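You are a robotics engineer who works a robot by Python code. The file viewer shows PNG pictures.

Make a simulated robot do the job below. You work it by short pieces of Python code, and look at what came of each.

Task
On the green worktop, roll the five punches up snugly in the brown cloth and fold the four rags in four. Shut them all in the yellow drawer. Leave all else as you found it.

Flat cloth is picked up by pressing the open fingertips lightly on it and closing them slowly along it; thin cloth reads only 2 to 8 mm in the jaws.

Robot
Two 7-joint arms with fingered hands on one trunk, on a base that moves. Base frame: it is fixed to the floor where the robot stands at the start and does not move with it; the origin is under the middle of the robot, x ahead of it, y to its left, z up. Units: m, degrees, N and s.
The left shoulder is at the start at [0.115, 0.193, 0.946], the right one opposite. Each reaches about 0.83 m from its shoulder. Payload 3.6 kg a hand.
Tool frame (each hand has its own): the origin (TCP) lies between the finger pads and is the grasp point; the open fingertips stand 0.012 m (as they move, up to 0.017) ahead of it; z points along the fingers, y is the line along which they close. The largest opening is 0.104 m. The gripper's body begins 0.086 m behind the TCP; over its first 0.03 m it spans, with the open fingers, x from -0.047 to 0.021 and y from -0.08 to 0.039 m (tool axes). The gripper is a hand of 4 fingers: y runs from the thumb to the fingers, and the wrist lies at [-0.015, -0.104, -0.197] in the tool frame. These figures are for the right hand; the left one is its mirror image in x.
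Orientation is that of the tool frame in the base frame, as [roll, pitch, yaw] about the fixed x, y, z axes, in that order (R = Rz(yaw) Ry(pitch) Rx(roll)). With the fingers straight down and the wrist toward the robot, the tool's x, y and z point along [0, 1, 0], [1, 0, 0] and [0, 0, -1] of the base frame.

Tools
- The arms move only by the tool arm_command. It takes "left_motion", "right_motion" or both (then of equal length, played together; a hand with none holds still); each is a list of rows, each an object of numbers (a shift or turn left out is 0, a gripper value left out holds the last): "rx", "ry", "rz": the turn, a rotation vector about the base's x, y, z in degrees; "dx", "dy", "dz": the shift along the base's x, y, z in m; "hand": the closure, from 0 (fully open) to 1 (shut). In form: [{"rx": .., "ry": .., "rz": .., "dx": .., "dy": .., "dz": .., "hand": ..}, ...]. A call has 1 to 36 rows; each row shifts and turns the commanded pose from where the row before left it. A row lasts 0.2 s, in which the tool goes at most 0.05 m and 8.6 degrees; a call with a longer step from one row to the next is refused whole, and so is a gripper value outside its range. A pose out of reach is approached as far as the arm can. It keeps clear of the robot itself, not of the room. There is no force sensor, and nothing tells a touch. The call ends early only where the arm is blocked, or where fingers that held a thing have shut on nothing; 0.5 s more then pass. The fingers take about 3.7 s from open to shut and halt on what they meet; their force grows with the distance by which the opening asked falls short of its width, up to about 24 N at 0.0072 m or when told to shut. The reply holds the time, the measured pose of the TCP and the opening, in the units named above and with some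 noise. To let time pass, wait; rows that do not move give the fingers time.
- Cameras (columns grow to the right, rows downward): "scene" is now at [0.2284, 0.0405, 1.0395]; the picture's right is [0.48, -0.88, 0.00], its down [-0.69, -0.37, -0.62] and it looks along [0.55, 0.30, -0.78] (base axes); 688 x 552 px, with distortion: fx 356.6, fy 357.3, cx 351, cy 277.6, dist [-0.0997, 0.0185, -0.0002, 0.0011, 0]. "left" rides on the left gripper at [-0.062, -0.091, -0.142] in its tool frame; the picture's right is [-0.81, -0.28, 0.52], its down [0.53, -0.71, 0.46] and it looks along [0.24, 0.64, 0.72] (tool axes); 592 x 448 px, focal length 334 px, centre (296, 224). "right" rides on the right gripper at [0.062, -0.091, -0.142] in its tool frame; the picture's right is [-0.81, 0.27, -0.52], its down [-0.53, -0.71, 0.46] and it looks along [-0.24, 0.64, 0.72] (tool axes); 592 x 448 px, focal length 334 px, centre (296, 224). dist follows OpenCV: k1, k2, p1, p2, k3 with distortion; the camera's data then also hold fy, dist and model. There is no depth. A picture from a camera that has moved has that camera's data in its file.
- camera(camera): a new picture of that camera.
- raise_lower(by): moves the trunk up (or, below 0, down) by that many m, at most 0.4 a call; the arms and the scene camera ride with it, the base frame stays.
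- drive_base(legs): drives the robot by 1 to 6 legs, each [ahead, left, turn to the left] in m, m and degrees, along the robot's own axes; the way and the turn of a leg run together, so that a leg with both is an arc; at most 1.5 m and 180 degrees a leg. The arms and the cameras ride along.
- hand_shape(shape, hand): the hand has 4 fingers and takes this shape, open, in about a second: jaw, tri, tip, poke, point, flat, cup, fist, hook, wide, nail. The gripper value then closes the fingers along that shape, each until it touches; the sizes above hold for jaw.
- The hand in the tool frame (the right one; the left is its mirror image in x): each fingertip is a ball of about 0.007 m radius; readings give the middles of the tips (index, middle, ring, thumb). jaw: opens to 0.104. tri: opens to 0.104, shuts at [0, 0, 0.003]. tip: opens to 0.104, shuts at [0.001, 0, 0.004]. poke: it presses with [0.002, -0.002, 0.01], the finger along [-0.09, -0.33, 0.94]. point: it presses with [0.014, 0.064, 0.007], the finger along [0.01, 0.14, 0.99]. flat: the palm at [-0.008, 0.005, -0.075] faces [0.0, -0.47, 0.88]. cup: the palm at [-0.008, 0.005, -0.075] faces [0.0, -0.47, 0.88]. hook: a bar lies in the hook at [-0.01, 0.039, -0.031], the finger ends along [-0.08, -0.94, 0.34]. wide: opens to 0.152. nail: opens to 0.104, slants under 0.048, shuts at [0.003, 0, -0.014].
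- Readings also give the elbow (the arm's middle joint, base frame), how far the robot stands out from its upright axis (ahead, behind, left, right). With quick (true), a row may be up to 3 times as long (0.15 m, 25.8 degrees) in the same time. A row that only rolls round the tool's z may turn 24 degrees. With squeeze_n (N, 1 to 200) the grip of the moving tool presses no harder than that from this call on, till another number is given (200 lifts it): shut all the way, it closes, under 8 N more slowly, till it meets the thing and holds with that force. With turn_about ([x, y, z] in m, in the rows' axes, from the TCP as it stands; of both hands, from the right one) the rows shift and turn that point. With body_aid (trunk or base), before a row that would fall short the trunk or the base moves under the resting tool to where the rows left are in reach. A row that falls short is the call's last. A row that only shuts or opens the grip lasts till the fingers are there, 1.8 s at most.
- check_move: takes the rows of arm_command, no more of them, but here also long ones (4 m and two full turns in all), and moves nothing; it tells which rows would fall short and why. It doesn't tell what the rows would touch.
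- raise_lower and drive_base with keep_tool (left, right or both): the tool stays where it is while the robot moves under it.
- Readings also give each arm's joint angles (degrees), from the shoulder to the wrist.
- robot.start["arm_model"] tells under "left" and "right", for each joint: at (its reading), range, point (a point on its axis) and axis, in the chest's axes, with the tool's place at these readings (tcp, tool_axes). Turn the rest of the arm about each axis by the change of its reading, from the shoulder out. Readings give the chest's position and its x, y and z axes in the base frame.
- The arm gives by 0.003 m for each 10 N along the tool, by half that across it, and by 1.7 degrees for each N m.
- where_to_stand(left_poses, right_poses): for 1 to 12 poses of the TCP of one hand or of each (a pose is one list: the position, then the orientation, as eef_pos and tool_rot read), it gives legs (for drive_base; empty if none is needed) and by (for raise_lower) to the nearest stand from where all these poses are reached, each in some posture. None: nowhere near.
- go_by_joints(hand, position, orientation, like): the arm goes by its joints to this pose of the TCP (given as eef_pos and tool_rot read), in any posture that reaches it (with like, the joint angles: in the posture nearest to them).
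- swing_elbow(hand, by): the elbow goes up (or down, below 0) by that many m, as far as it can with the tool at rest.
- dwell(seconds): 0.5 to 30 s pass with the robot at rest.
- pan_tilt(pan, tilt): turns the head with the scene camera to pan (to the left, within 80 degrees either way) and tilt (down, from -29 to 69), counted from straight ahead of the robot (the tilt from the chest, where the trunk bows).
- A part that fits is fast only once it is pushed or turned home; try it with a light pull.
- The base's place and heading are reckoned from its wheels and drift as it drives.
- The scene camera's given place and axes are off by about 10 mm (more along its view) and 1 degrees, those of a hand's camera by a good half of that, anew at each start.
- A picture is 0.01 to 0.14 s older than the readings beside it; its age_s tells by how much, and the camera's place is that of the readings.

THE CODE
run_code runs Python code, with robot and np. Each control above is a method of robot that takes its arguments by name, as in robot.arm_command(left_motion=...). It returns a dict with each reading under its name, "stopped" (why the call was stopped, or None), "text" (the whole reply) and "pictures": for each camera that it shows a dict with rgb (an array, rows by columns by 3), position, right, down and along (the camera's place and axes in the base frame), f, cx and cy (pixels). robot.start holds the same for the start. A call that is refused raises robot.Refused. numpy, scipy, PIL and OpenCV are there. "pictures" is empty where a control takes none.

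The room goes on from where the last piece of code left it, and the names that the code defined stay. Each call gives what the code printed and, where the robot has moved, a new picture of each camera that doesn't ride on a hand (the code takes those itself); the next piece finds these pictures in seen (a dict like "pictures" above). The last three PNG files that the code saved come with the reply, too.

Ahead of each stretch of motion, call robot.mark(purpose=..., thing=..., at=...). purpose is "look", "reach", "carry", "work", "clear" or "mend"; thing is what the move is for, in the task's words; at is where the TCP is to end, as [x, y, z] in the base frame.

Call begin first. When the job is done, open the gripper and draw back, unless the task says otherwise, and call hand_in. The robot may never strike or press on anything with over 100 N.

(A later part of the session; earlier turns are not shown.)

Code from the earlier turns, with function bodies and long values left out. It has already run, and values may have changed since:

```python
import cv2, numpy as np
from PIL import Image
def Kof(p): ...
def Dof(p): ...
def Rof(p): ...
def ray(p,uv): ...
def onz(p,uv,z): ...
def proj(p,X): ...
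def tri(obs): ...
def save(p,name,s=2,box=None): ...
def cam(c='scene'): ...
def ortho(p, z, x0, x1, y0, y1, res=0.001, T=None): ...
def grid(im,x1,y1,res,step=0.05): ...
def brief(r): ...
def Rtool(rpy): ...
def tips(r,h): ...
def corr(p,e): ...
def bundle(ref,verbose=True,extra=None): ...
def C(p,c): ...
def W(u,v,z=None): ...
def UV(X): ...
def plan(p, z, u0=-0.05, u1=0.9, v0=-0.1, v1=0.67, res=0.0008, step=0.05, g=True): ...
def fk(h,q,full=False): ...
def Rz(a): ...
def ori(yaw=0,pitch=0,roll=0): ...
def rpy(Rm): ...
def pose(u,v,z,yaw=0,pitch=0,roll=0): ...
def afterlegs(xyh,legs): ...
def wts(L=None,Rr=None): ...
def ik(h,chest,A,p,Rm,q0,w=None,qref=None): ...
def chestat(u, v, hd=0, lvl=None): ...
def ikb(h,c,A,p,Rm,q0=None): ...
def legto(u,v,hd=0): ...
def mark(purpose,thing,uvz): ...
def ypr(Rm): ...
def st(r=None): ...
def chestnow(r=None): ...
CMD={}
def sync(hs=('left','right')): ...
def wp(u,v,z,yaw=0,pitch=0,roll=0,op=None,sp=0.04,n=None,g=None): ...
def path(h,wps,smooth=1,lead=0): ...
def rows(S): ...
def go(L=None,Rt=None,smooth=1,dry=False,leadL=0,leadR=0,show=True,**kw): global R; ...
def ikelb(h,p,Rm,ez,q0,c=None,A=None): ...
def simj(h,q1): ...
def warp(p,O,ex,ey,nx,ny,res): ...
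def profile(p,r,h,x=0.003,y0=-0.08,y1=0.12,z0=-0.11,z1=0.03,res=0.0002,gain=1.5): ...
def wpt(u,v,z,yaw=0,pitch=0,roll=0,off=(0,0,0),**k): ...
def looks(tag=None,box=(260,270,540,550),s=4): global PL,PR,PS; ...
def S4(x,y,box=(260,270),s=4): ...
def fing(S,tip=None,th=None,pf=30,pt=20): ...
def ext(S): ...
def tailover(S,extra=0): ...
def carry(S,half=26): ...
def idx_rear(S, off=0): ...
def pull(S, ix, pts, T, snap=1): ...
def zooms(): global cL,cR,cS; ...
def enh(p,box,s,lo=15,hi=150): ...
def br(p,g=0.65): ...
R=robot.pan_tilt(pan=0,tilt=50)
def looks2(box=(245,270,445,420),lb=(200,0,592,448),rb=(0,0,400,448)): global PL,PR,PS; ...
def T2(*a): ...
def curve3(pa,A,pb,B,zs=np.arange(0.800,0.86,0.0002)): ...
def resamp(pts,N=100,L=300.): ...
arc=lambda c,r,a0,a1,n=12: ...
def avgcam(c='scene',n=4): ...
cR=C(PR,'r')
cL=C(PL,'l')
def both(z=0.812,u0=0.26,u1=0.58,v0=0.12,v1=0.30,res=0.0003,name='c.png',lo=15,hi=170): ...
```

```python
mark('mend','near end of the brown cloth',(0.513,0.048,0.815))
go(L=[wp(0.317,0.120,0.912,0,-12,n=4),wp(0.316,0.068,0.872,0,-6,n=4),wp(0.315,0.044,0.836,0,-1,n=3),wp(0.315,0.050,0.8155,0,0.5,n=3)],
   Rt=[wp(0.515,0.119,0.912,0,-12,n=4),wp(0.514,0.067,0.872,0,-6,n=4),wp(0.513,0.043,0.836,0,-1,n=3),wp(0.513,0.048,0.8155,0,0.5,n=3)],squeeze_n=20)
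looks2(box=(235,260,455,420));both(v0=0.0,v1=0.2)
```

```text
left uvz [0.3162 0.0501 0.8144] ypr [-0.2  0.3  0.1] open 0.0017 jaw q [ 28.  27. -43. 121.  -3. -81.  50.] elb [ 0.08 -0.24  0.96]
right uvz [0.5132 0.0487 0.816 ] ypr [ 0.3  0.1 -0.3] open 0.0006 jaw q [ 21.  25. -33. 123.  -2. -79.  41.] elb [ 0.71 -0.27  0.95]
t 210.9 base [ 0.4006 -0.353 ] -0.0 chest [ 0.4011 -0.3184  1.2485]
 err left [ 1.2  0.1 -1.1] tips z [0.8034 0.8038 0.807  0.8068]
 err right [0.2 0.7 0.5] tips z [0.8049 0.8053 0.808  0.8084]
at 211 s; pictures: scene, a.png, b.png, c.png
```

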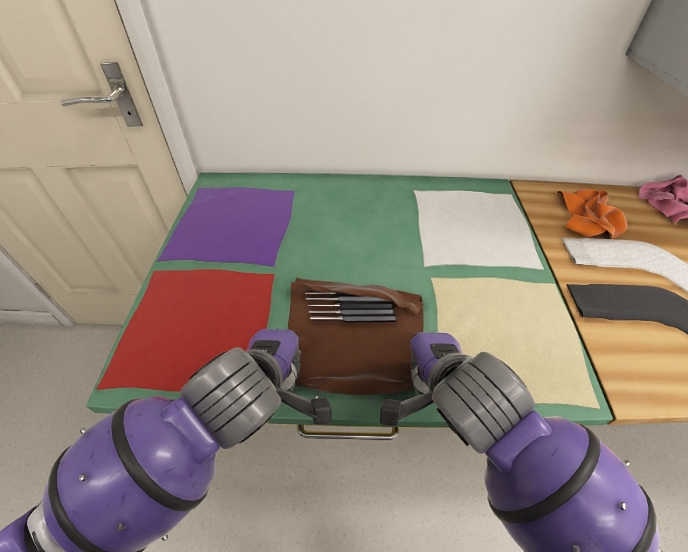

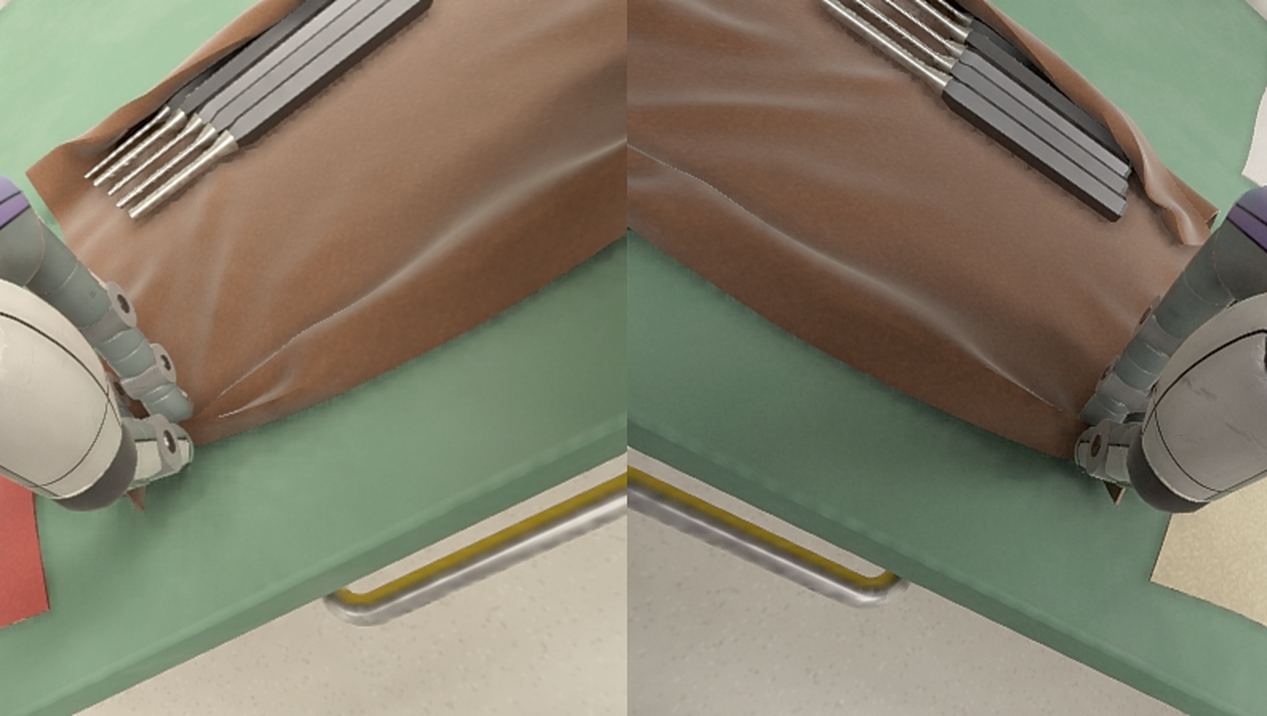

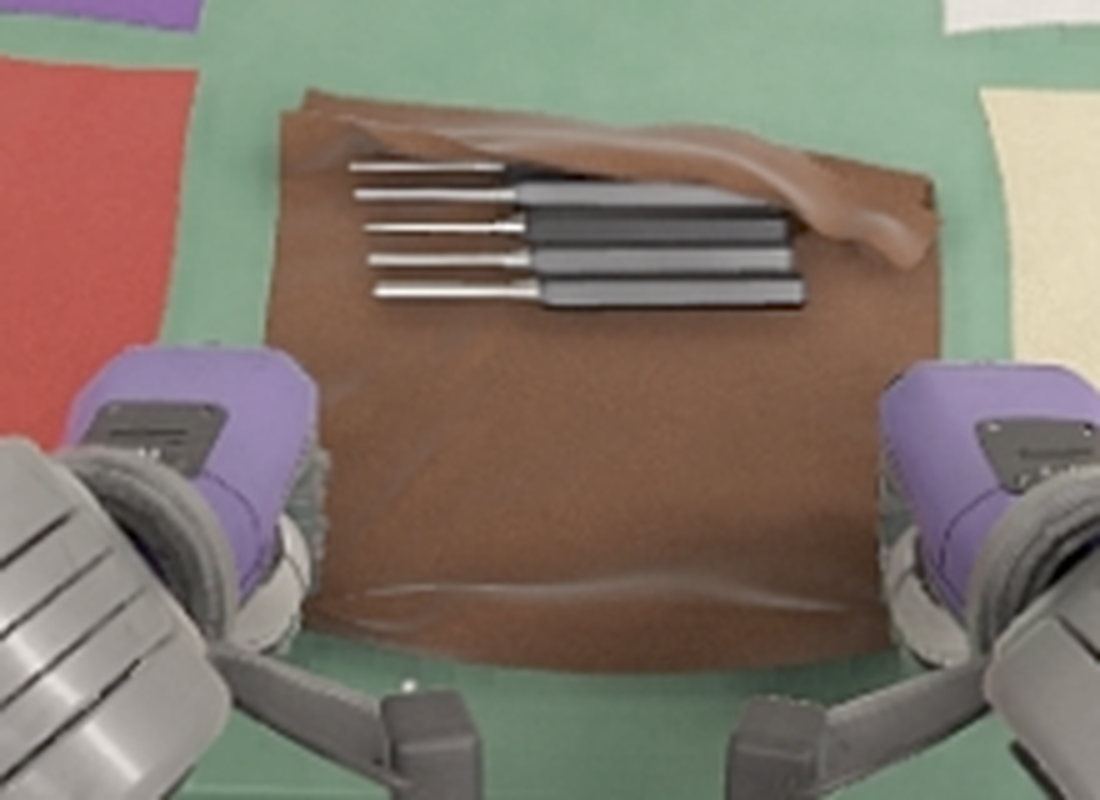

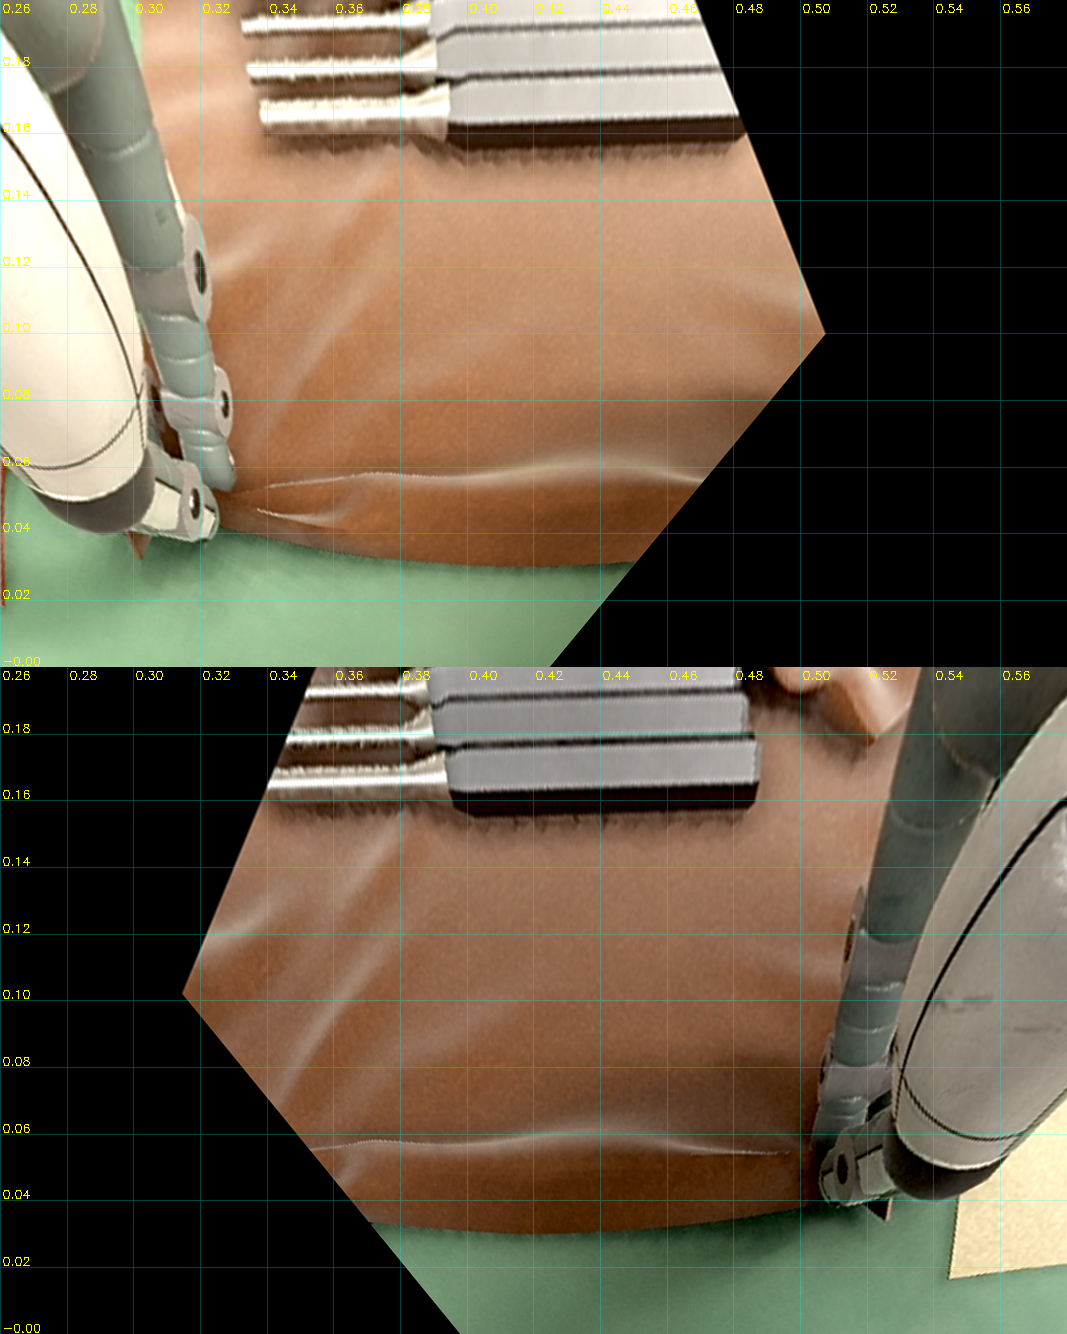

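```python
mark('mend','far edge of the brown cloth',(0.51,0.245,0.855))
go(L=[wp(0.315,0.050,0.8165,0,0.5,op=0.016,n=3),wp(0.315,0.052,0.84,0,-1,op=0.026,n=2),wp(0.313,0.12,0.868,0,-6,op=0.034,n=3),wp(0.311,0.245,0.858,0,-14,op=0.036,n=5)],
   Rt=[wp(0.513,0.048,0.8165,0,0.5,op=0.016,n=3),wp(0.513,0.05,0.84,0,-1,op=0.026,n=2),wp(0.512,0.12,0.868,0,-6,op=0.034,n=3),wp(0.510,0.245,0.858,0,-14,op=0.036,n=5)],squeeze_n=20)
looks2(box=(235,240,455,400));both(z=0.806,v0=0.15,v1=0.30)
```

```text
left uvz [0.3123 0.2452 0.857 ] ypr [  0.2 -13.9   0.2] open 0.0351 jaw q [ 65.  10. -36.  69.  20. -82.  29.] elb [ 0.17 -0.07  1.04]
right uvz [0.5096 0.2455 0.8594] ypr [  0.2 -14.4  -0.4] open 0.0342 jaw q [ 64.  12. -33.  70.  21. -83.  26.] elb [ 0.64 -0.07  1.03]
t 214.8 base [ 0.4006 -0.3531] -0.0 chest [ 0.4011 -0.3188  1.2487]
 err left [ 1.3  0.2 -1. ] tips z [0.8398 0.8396 0.8446 0.8537]
 err right [-0.4  0.5  1.4] tips z [0.8431 0.8422 0.845  0.8557]
at 215 s; pictures: scene, a.png, b.png, c.png
```

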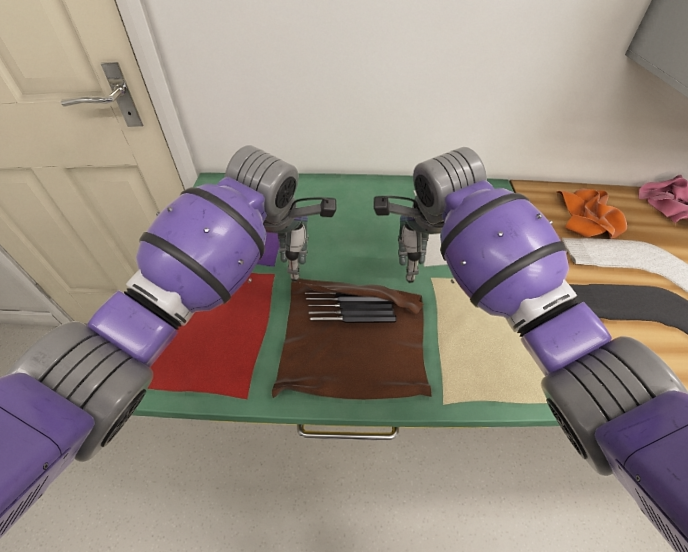

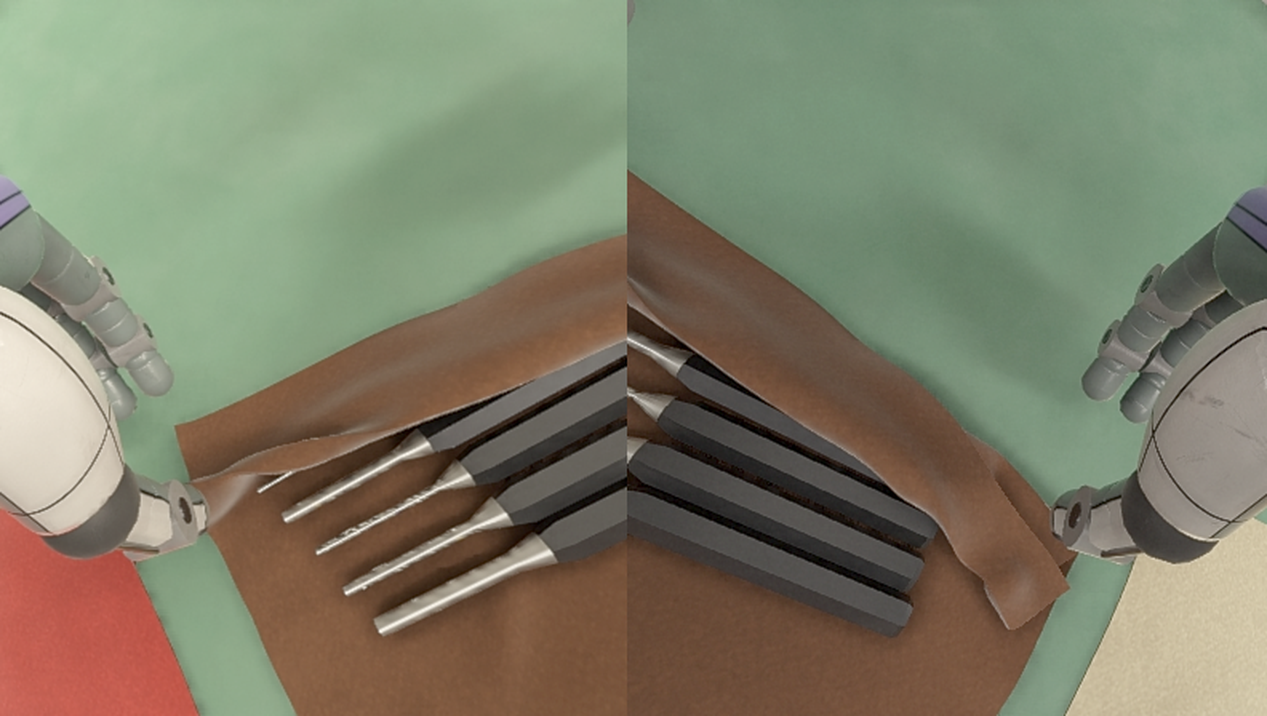

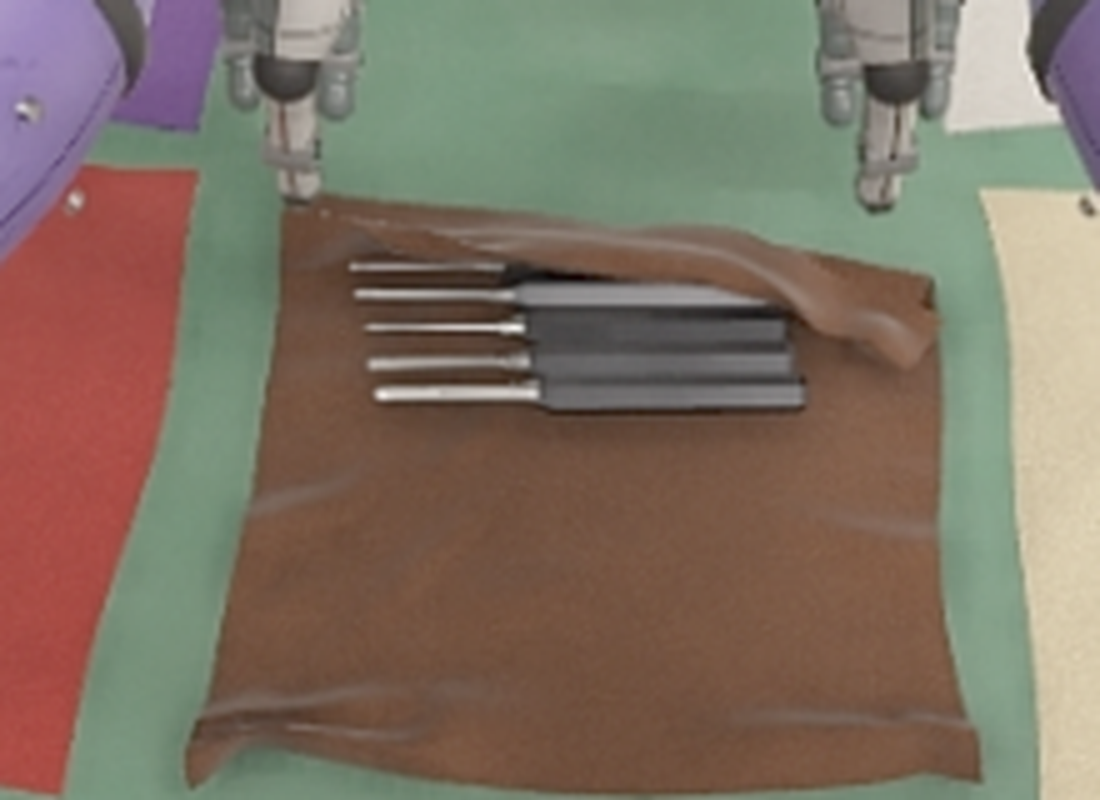

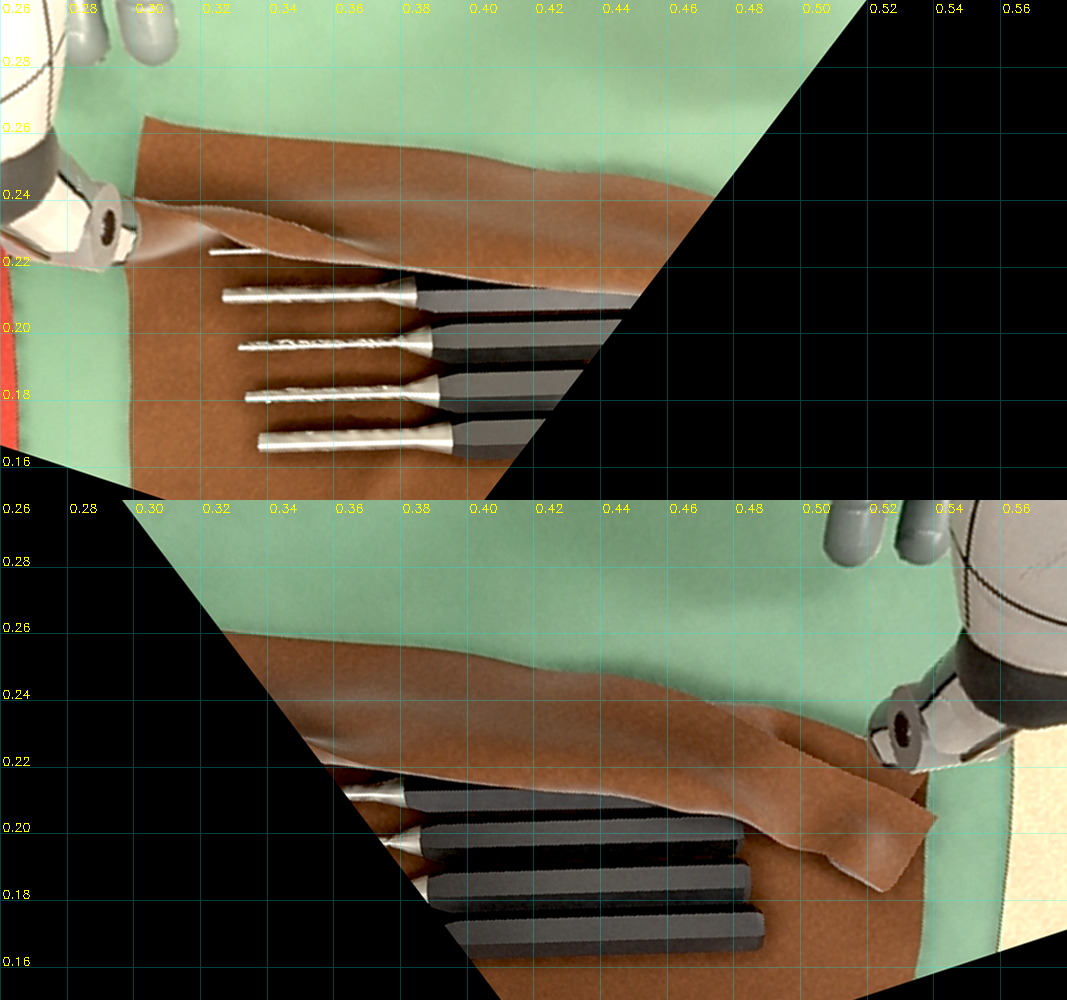

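```python
mark('mend','far left corner of the brown cloth',(0.314,0.247,0.8125))
go(L=[wp(0.313,0.272,0.835,0,-6,op=0.026,n=3),wp(0.313,0.274,0.818,0,-1,op=0.025,n=3),wp(0.313,0.259,0.8155,0,-0.5,n=3),wp(0.313,0.258,0.8127,0,-0.5,n=2)],squeeze_n=20)
print(np.round([UV(x) for x in tips(R,'left')],4),R['left_fingertips'])
PL=avgcam('left');cL=C(PL,'l');Image.fromarray(enh(PL,(220,180,420,380),4,15,190)).save('a.png')
```

```text
left uvz [0.3143 0.2585 0.8126] ypr [-0.1 -0.6  0. ] open 0.0235 jaw q [ 57.  12. -38.  72.  10. -65.  34.] elb [ 0.16 -0.1   1.  ]
right uvz [0.51   0.2456 0.8592] ypr [  0.2 -14.3  -0.4] open 0.0342 jaw q [ 64.  12. -33.  70.  21. -83.  26.] elb [ 0.64 -0.07  1.03]
t 217.1 base [ 0.4006 -0.353 ] -0.0 chest [ 0.4012 -0.3186  1.2488]
 err left [ 1.3  0.5 -0.1] tips z [0.8012 0.8022 0.8055 0.8028]
[[0.321  0.2787 0.8082]
 [0.3039 0.2783 0.8092]
 [0.2858 0.2789 0.8125]
 [0.3136 0.239  0.8098]] [[-0.0066, 0.0203, 0.0042], [0.0105, 0.0198, 0.0032], [0.0286, 0.0204, -0.0001], [0.0007, -0.0194, 0.003]]
at 217 s; pictures: scene, a.png
```

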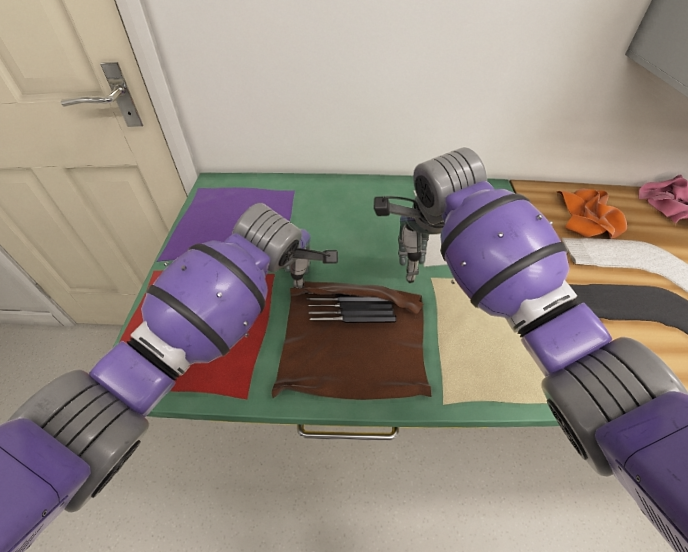

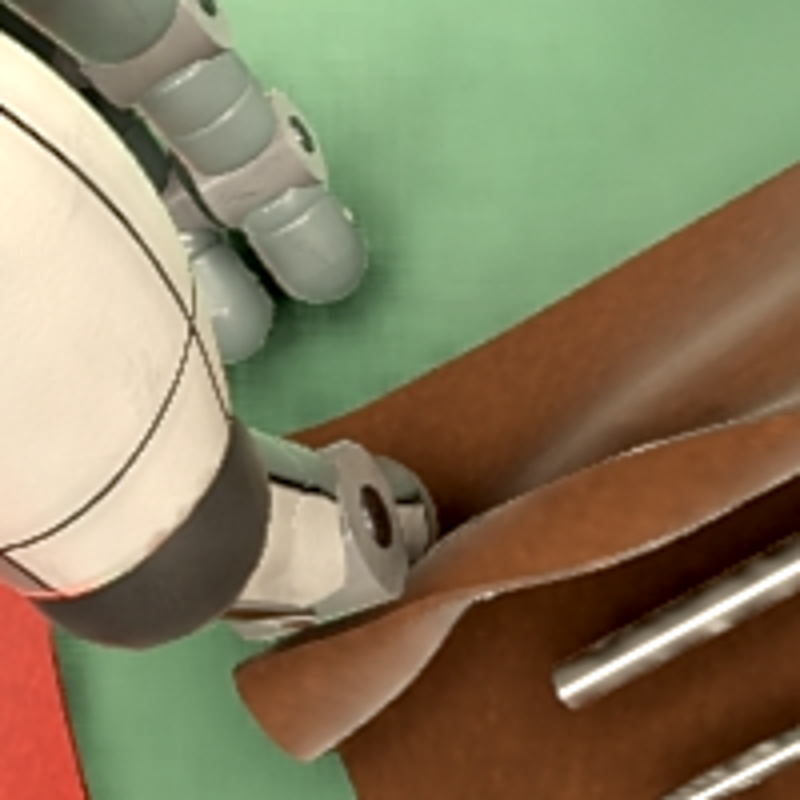

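```python
go(L=[wp(0.313,0.258,0.8130,0,3,n=2),wp(0.313,0.276,0.8130,0,3,n=4),wp(0.313,0.275,0.8175,0,2,n=2),wp(0.314,0.267,0.8170,0,1,n=2),wp(0.314,0.267,0.8122,0,0.8,n=2)],squeeze_n=20,smooth=0)
print(np.round([UV(x) for x in tips(R,'left')],4),R['left_fingertips'])
PL=avgcam('left');cL=C(PL,'l');Image.fromarray(enh(PL,(220,180,420,380),4,15,190)).save('a.png')
Image.fromarray(plan(br(cL),0.803,0.27,0.41,0.20,0.31,res=0.0002,step=0.01)).save('b.png')
```

```text
left uvz [0.3151 0.2671 0.8127] ypr [-0.1  1.   0.1] open 0.0258 jaw q [ 58.  12. -39.  70.  10. -63.  35.] elb [ 0.16 -0.1   1.01]
right uvz [0.5101 0.2453 0.8588] ypr [  0.2 -14.3  -0.3] open 0.0342 jaw q [ 64.  12. -33.  70.  21. -83.  26.] elb [ 0.64 -0.07  1.03]
t 220.0 base [ 0.4006 -0.353 ] -0.0 chest [ 0.4012 -0.3188  1.2489]
 err left [1.1 0.1 0.5] tips z [0.8019 0.8025 0.8061 0.8024]
[[0.3217 0.2875 0.8089]
 [0.3039 0.287  0.8095]
 [0.2865 0.2876 0.8131]
 [0.3143 0.2478 0.8094]] [[-0.0066, 0.0203, 0.0042], [0.0112, 0.0198, 0.0035], [0.0286, 0.0204, -0.0001], [0.0007, -0.0194, 0.003]]
at 220 s; pictures: scene, a.png, b.png
```

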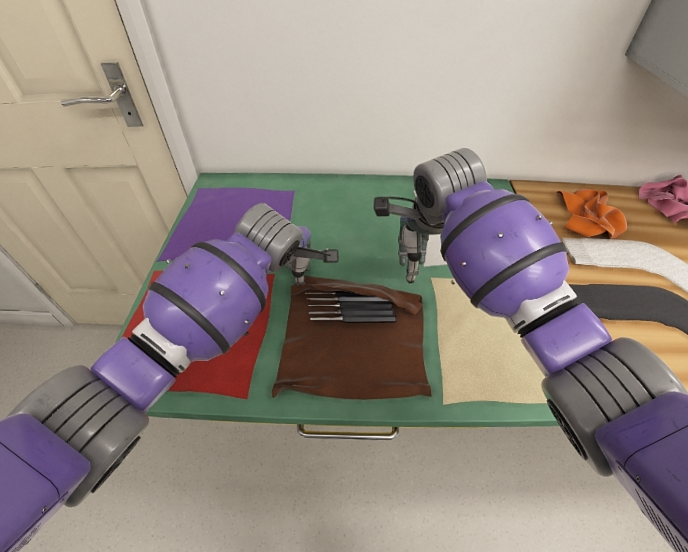

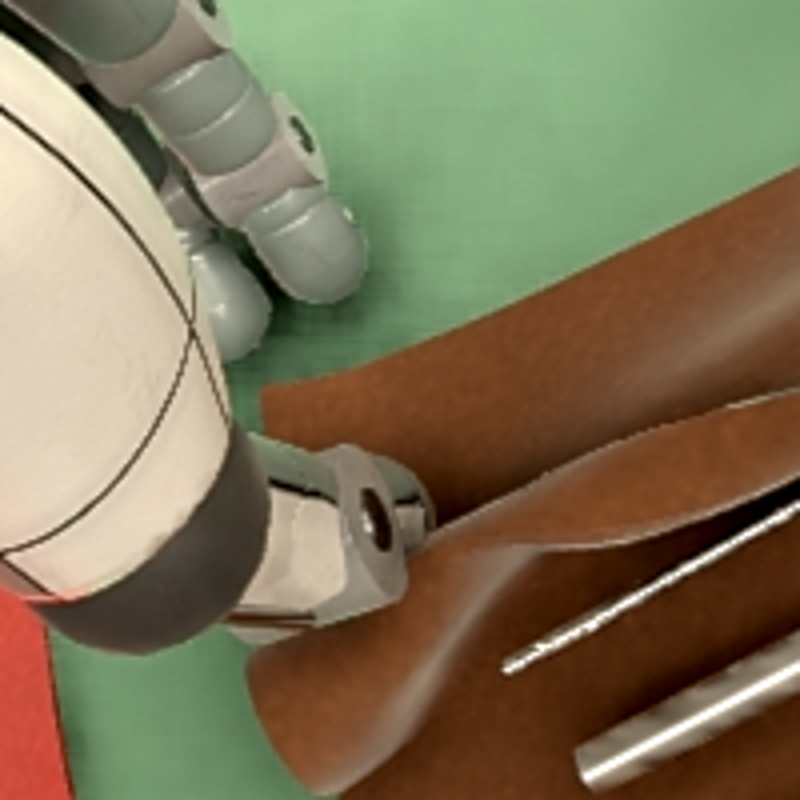

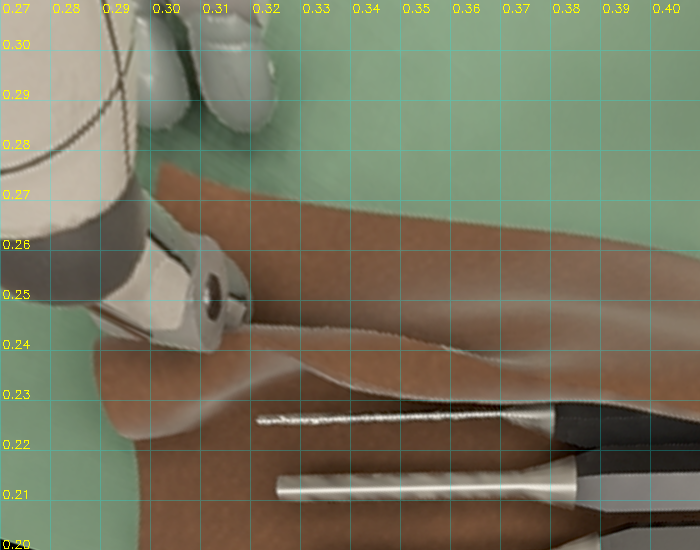

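```python
go(L=[wp(0.314,0.2545,0.8121,0,0.3,g=1,n=8),wp(0.314,0.2545,0.8121,0,0.3,n=2)],squeeze_n=15,smooth=0)
print(np.round([UV(x) for x in tips(R,'left')],4),R['left_fingertips'])
PL=avgcam('left');cL=C(PL,'l');Image.fromarray(enh(PL,(220,180,420,380),4,15,190)).save('a.png')
```

```text
left uvz [0.3143 0.2552 0.812 ] ypr [0.  0.6 0.2] open 0.0046 jaw q [ 56.  12. -39.  74.   9. -64.  36.] elb [ 0.16 -0.1   1.  ]
right uvz [0.5099 0.2453 0.8588] ypr [  0.2 -14.3  -0.3] open 0.0342 jaw q [ 64.  12. -33.  70.  21. -83.  26.] elb [ 0.64 -0.07  1.03]
t 222.5 base [ 0.4006 -0.353 ] -0.0 chest [ 0.401  -0.3188  1.2489]
 err left [ 0.3  0.7 -0.1] tips z [0.8021 0.8031 0.8052 0.8061]
[[0.3205 0.2612 0.8091]
 [0.3032 0.2611 0.8101]
 [0.2876 0.2603 0.8122]
 [0.3135 0.2539 0.8131]] [[-0.0062, 0.0059, 0.003], [0.0111, 0.0058, 0.0019], [0.0267, 0.0051, -0.0002], [0.0008, -0.0013, -0.0011]]
at 222 s; pictures: scene, a.png
```

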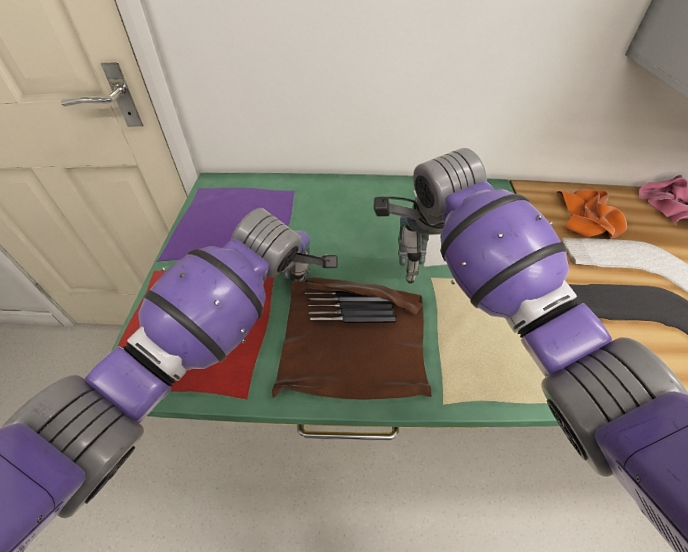

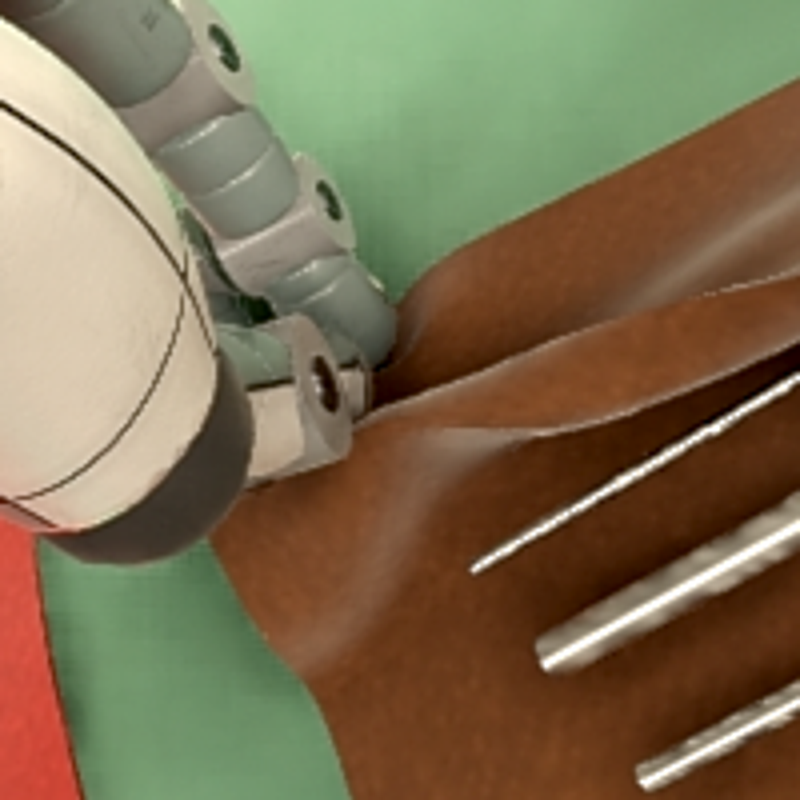

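```python
try:
    go(L=[wp(0.314,0.250,0.838,0,-5,n=5)],squeeze_n=15)
except RuntimeError as e: print(e)
print(R['left_fingertips'])
looks2(box=(235,240,455,400))
```

```text
left uvz [0.3151 0.2501 0.8362] ypr [ 0.1 -5.2 -0. ] open 0.0023 jaw q [ 59.  12. -38.  74.  14. -73.  33.] elb [ 0.16 -0.09  1.01]
right uvz [0.51   0.2456 0.8588] ypr [  0.2 -14.3  -0.3] open 0.0342 jaw q [ 64.  12. -33.  70.  21. -83.  26.] elb [ 0.64 -0.07  1.03]
t 224.0 base [ 0.4006 -0.353 ] -0.0 chest [ 0.4012 -0.3184  1.2488]
 err left [ 1.1  0.1 -1.8] tips z [0.8251 0.8278 0.829  0.8296]
[[-0.0067, 0.0057, 0.0036], [0.01, 0.0045, 0.001], [0.0284, 0.003, -0.0001], [-0.0003, -0.0027, -0.0002]]
at 224 s; pictures: scene, a.png, b.png
```

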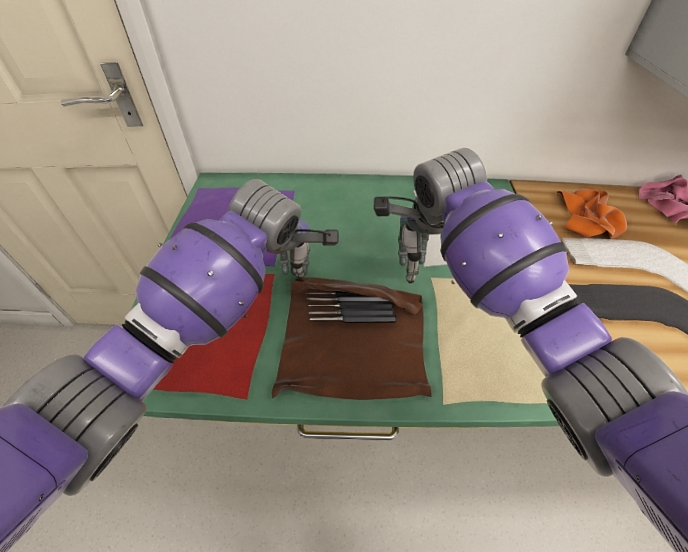

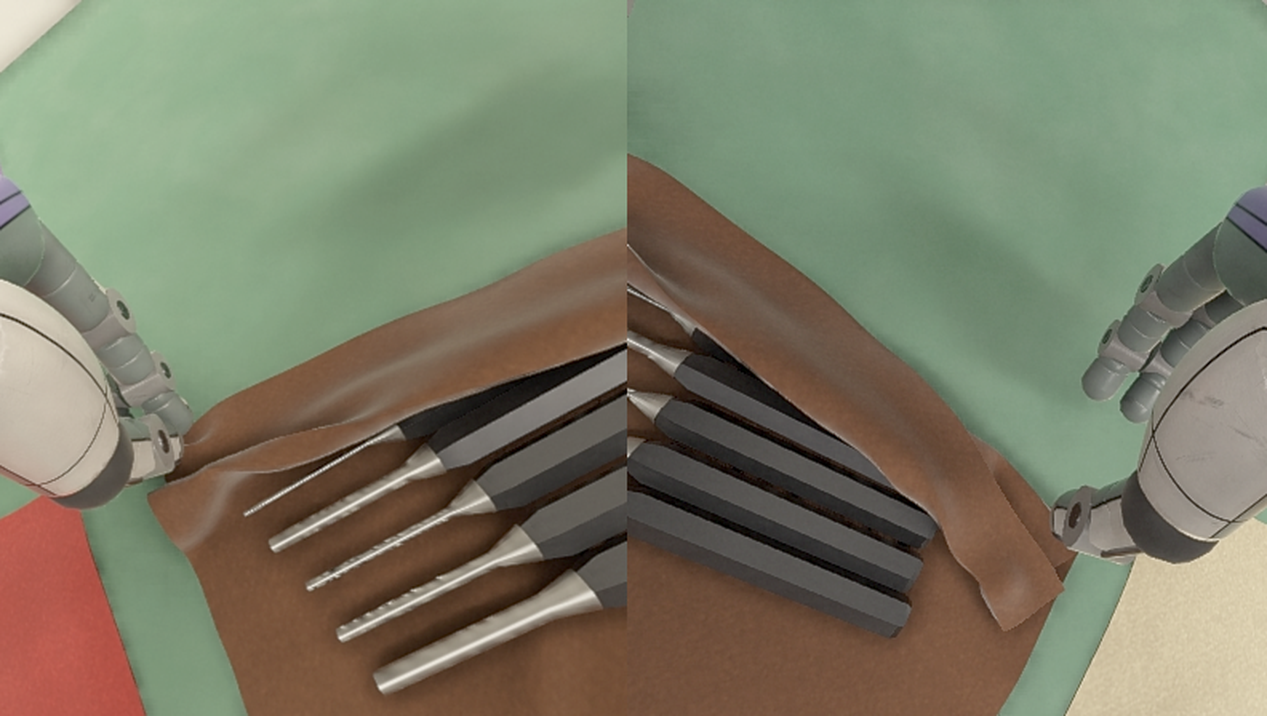

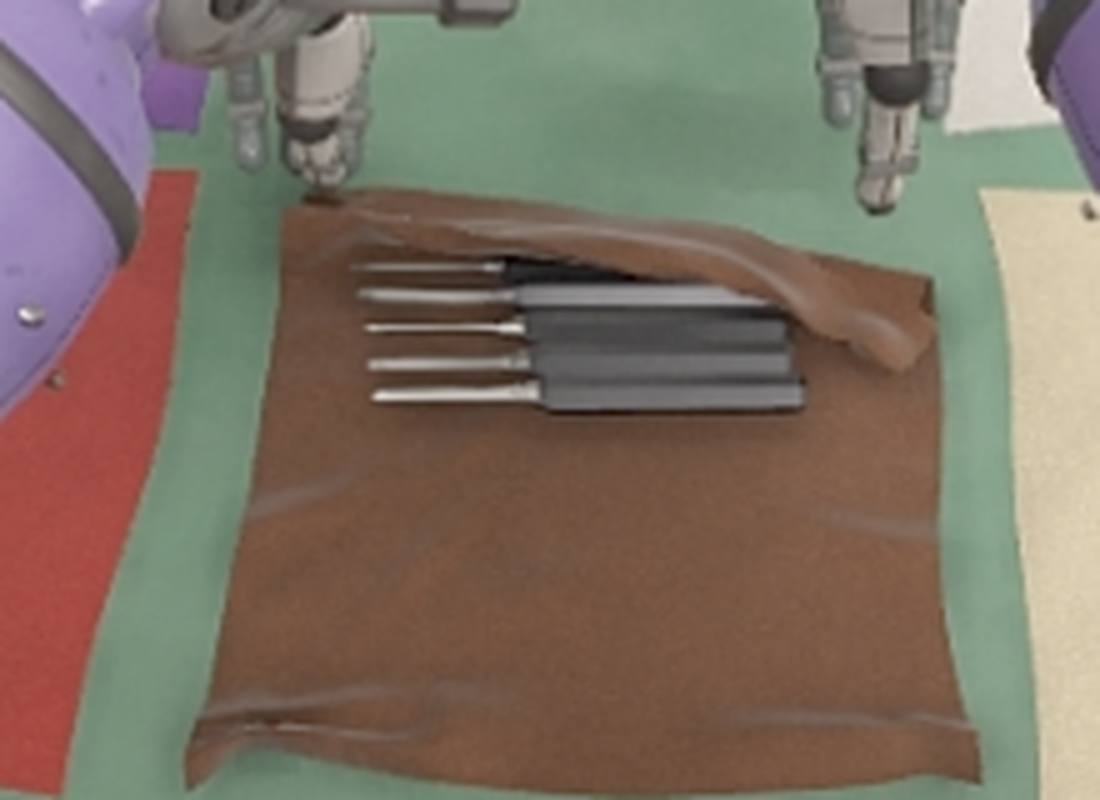

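```python
c0,A0=chestnow()
def chest_for(u,v,dz=0):
    x,y,_=R['robot x, y, heading'];c,A=chestnow()
    return c+np.r_[W(u,v)-[x,y],dz],A
for bv in (-0.353,-0.25,-0.18):
  c,A=chest_for(0.41,bv)
  for yaw in (-60,-75,-90):
    for (v,z,pt) in ((0.31,0.812,0),(0.22,0.88,0),(0.16,0.825,0)):
        q,e,pts=ikb('left',c,A,W(0.325,v,z),ori(yaw,pt),np.array(R['left_joint angles']))
        print(bv,yaw,v,z,np.round(q),round(e,1),'elb',np.round(UV(pts[3]),2))
PL=avgcam('left');cL=C(PL,'l');PR=avgcam('right');cR=C(PR,'r');both(z=0.804,v0=0.17,v1=0.30)
```

```text
-0.353 -60 0.31 0.812 [ 84.   3. -44.  11.  79. -53. -72.] 9.8 elb [ 0.22 -0.01  1.12]
-0.353 -60 0.22 0.88 [ 73.  31. -57.  76.  73. -59. -29.] 0.0 elb [ 0.08 -0.07  1.08]
-0.353 -60 0.16 0.825 [ 61.  35. -56.  87.  66. -54. -25.] 0.0 elb [ 0.06 -0.11  1.05]
-0.353 -75 0.31 0.812 [ 85.   3. -52.  11.  89. -58. -86.] 26.9 elb [ 0.22 -0.01  1.12]
-0.353 -75 0.22 0.88 [ 76.  27. -57.  67.  84. -65. -51.] 0.0 elb [ 0.1  -0.05  1.09]
-0.353 -75 0.16 0.825 [ 64.  32. -56.  80.  78. -60. -47.] 0.0 elb [ 0.07 -0.1   1.05]
-0.353 -90 0.31 0.812 [ 87.   4. -58.  11.  95. -63. -98.] 44.1 elb [ 0.22 -0.01  1.13]
-0.353 -90 0.22 0.88 [ 80.  22. -59.  55.  92. -73. -71.] 0.0 elb [ 0.12 -0.04  1.1 ]
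-0.353 -90 0.16 0.825 [ 69.  29. -58.  71.  87. -67. -66.] 0.0 elb [ 0.09 -0.08  1.06]
-0.25 -60 0.31 0.812 [ 65.  27. -54.  71.  70. -54. -35.] 0.0 elb [0.1  0.02 1.05]
-0.25 -60 0.22 0.88 [ 64.  44. -59. 105.  65. -57. -11.] 0.0 elb [ 0.02 -0.02  1.08]
-0.25 -60 0.16 0.825 [ 50.  46. -57. 111.  54. -52.  -8.] 0.0 elb [ 0.01 -0.07  1.05]
-0.25 -75 0.31 0.812 [ 69.  24. -53.  61.  80. -62. -58.] 0.0 elb [0.11 0.03 1.06]
-0.25 -75 0.22 0.88 [ 67.  42. -59.  98.  78. -60. -33.] 0.0 elb [ 0.03 -0.01  1.08]
-0.25 -75 0.16 0.825 [ 54.  45. -58. 106.  69. -55. -31.] 0.0 elb [ 0.01 -0.05  1.05]
-0.25 -90 0.31 0.812 [ 74.  19. -55.  48.  88. -70. -78.] 0.0 elb [0.14 0.05 1.07]
-0.25 -90 0.22 0.88 [ 71.  39. -61.  91.  89. -66. -52.] 0.0 elb [0.04 0.01 1.09]
-0.25 -90 0.16 0.825 [ 58.  43. -60. 100.  81. -61. -50.] 0.0 elb [ 0.02 -0.04  1.06]
-0.18 -60 0.31 0.812 [ 57.  37. -56.  91.  63. -53. -22.] 0.0 elb [0.05 0.04 1.04]
-0.18 -60 0.22 0.88 [ 58.  51. -60. 120.  57. -56.  -1.] 0.0 elb [-0.01  0.01  1.08]
-0.18 -60 0.16 0.825 [ 41.  52. -56. 125.  44. -52.   0.] 0.0 elb [-0.01 -0.04  1.05]
-0.18 -75 0.31 0.812 [ 61.  35. -56.  84.  76. -58. -45.] 0.0 elb [0.06 0.06 1.04]
-0.18 -75 0.22 0.88 [ 61.  50. -60. 115.  72. -58. -23.] 0.0 elb [-0.    0.02  1.08]
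-0.18 -75 0.16 0.825 [ 46.  52. -58. 120.  60. -52. -22.] 0.0 elb [-0.01 -0.02  1.05]
-0.18 -90 0.31 0.812 [ 65.  32. -58.  76.  86. -65. -64.] 0.0 elb [0.07 0.08 1.05]
-0.18 -90 0.22 0.88 [ 65.  47. -62. 109.  84. -62. -43.] 0.0 elb [0.01 0.04 1.09]
-0.18 -90 0.16 0.825 [ 51.  50. -60. 115.  74. -57. -42.] 0.0 elb [-0.   -0.    1.06]
at 224 s; pictures: c.png
```

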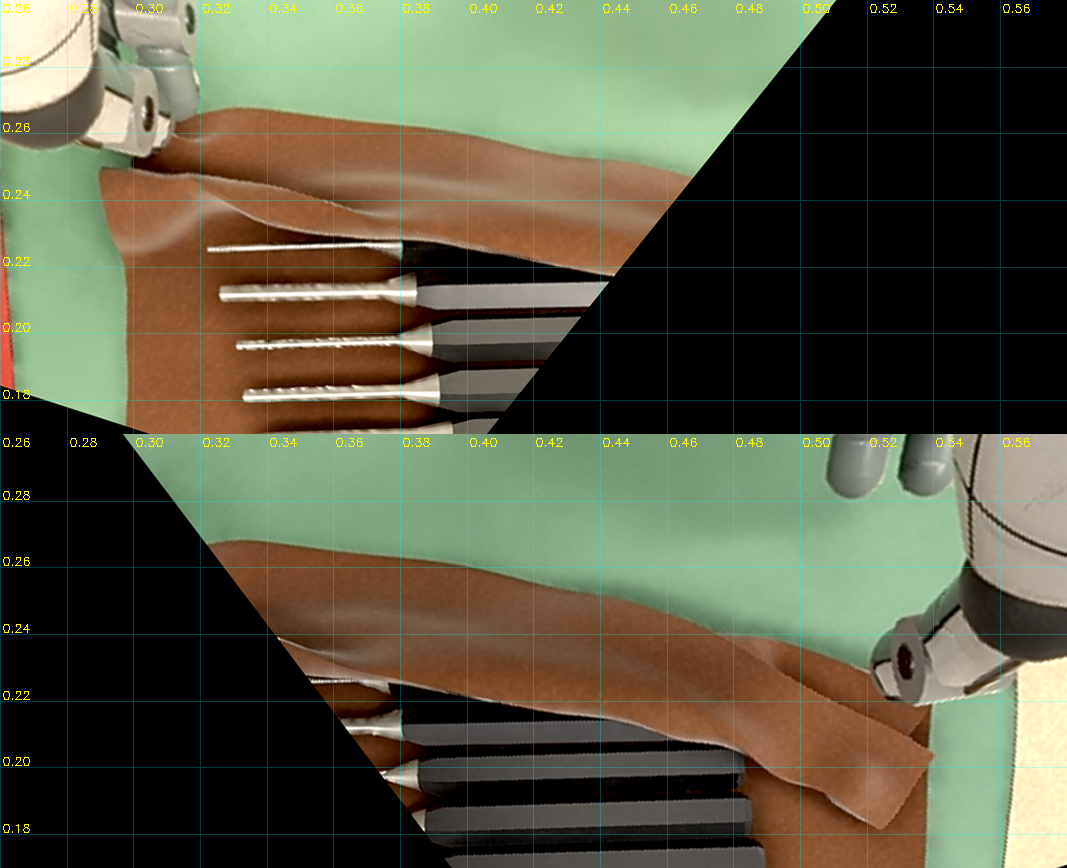

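```python
for yaw in (-70,-80,-90):
    print(yaw,go(L=[wp(0.33,0.258,0.835,yaw,0),wp(0.332,0.258,0.812,yaw,0,n=3)],dry=True))
    c,A=chestnow();q,e,pts=ikb('left',c,A,W(0.332,0.258,0.812),ori(yaw,0),np.array(R['left_joint angles']));print(np.round(q),round(e,1))
    c,A=chest_for(0.41,-0.295);q,e,pts=ikb('left',c,A,W(0.332,0.258,0.812),ori(yaw,0),np.array(R['left_joint angles']));print(np.round(q),round(e,1))
for pt in (0,-8):
    q,e,pts=ikb('left',c,A,W(0.31,0.045,0.812),ori(0,pt),np.array(R['left_joint angles']));print('tail',np.round(q),round(e,1))
```

```text
rows 12 in reach
-70 True
[ 76.  13. -51.  39.  80. -60. -64.] 0.0
[ 66.  26. -54.  67.  76. -58. -48.] 0.0
rows 14 in reach
-80 True
[ 82.   4. -45.  18.  81. -66. -85.] 0.0
[ 69.  23. -55.  60.  82. -63. -62.] 0.0
rows 15 left hand would fall short: row 13, 14, 15 (row 13: the arm is stretched; short by 0.004 m and 1.0 degrees; the last pose is in reach with the trunk moved by -0.15 m; with body_aid the robot looks for a place from which the rows are in reach)
left fingertips at the last pose, as now bent (base frame): [[0.639, 0.332, 0.806], [0.633, 0.349, 0.808], [0.626, 0.365, 0.81], [0.628, 0.337, 0.81]]
-90 False
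[ 85.   2. -55.  11.  91. -69. -97.] 10.9
[ 73.  20. -56.  52.  87. -69. -76.] 0.0
tail [ 10.  23. -33. 130. -11. -79.  40.] 0.0
tail [ 44.  43. -67. 128.  10. -86.  73.] 0.0
at 224 s; pictures: scene
```

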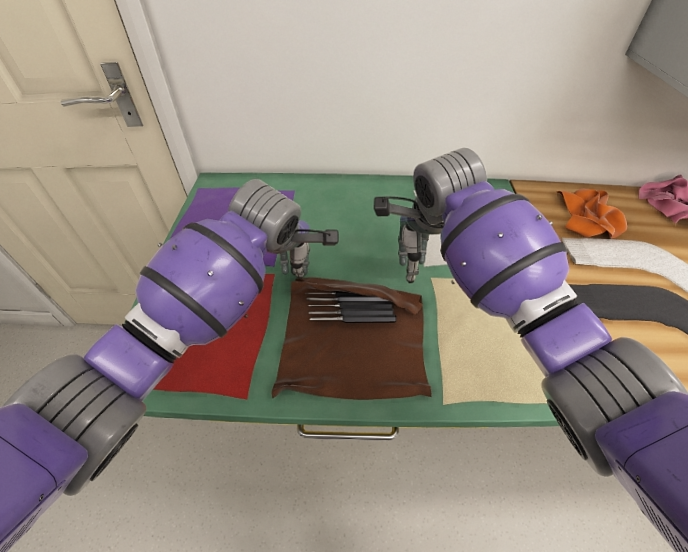

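```python
mark('mend','far left corner of the brown cloth',(0.333,0.258,0.812))
R=robot.drive_base(legs=[legto(0.412,-0.29)],keep_tool='both');st();sync()
R=robot.hand_shape(shape='tip',hand='left');sync(['left']);CMD['left'][2]=0;print(R['left_fingertips'])
go(L=[wp(0.325,0.256,0.845,-40,-2,op=0.07,n=6),wp(0.333,0.258,0.828,-85,0,op=0.038,n=7)])
print(np.round([UV(x) for x in tips(R,'left')],4),R['left_fingertips'])
looks2(box=(225,250,465,440),lb=(100,0,592,448))
Image.fromarray(plan(br(cL),0.803,0.27,0.43,0.19,0.31,res=0.0002,step=0.01)).save('c.png')
```

```text
STOPPED: stopped in leg 1: the held thing left the tool; the commanded pose is now the measured one
left uvz [0.3141 0.2493 0.8368] ypr [ 0.1 -5.2 -0. ] open 0.0 jaw q [ 58.  13. -37.  78.  14. -75.  33.] elb [ 0.16 -0.09  1.01]
right uvz [0.51   0.2443 0.8587] ypr [  0.2 -14.3  -0.3] open 0.0342 jaw q [ 62.  12. -33.  74.  20. -84.  27.] elb [ 0.65 -0.07  1.03]
t 226.1 base [ 0.4081 -0.3428] -0.0 chest [ 0.403  -0.3091  1.2488]
[[-0.0043, 0.0536, 0.0038], [0.0101, -0.0038, -0.0432], [0.0256, -0.009, -0.0527], [0.0029, -0.0569, 0.002]]
left uvz [0.3331 0.2581 0.828 ] ypr [-85.1   0.    0.1] open 0.0371 tip q [ 79.   7. -39.  28.  74. -73. -83.] elb [ 0.19 -0.01  1.1 ]
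right uvz [0.5102 0.2444 0.8586] ypr [  0.2 -14.3  -0.3] open 0.0342 jaw q [ 62.  12. -33.  74.  20. -84.  27.] elb [ 0.65 -0.07  1.03]
t 230.8 base [ 0.4082 -0.3429] -0.0 chest [ 0.4031 -0.3092  1.2488]
 err left [0.1 0.1 0. ] tips z [0.8176 0.8693 0.8775 0.8179]
[[0.3558 0.2597 0.8246]
 [0.3284 0.2669 0.8763]
 [0.3238 0.2824 0.8845]
 [0.3062 0.2554 0.8249]] [[-0.0003, 0.0227, 0.0034], [0.0091, -0.0039, -0.0483], [0.025, -0.0072, -0.0565], [-0.0003, -0.027, 0.0031]]
at 231 s; pictures: scene, a.png, b.png, c.png
```

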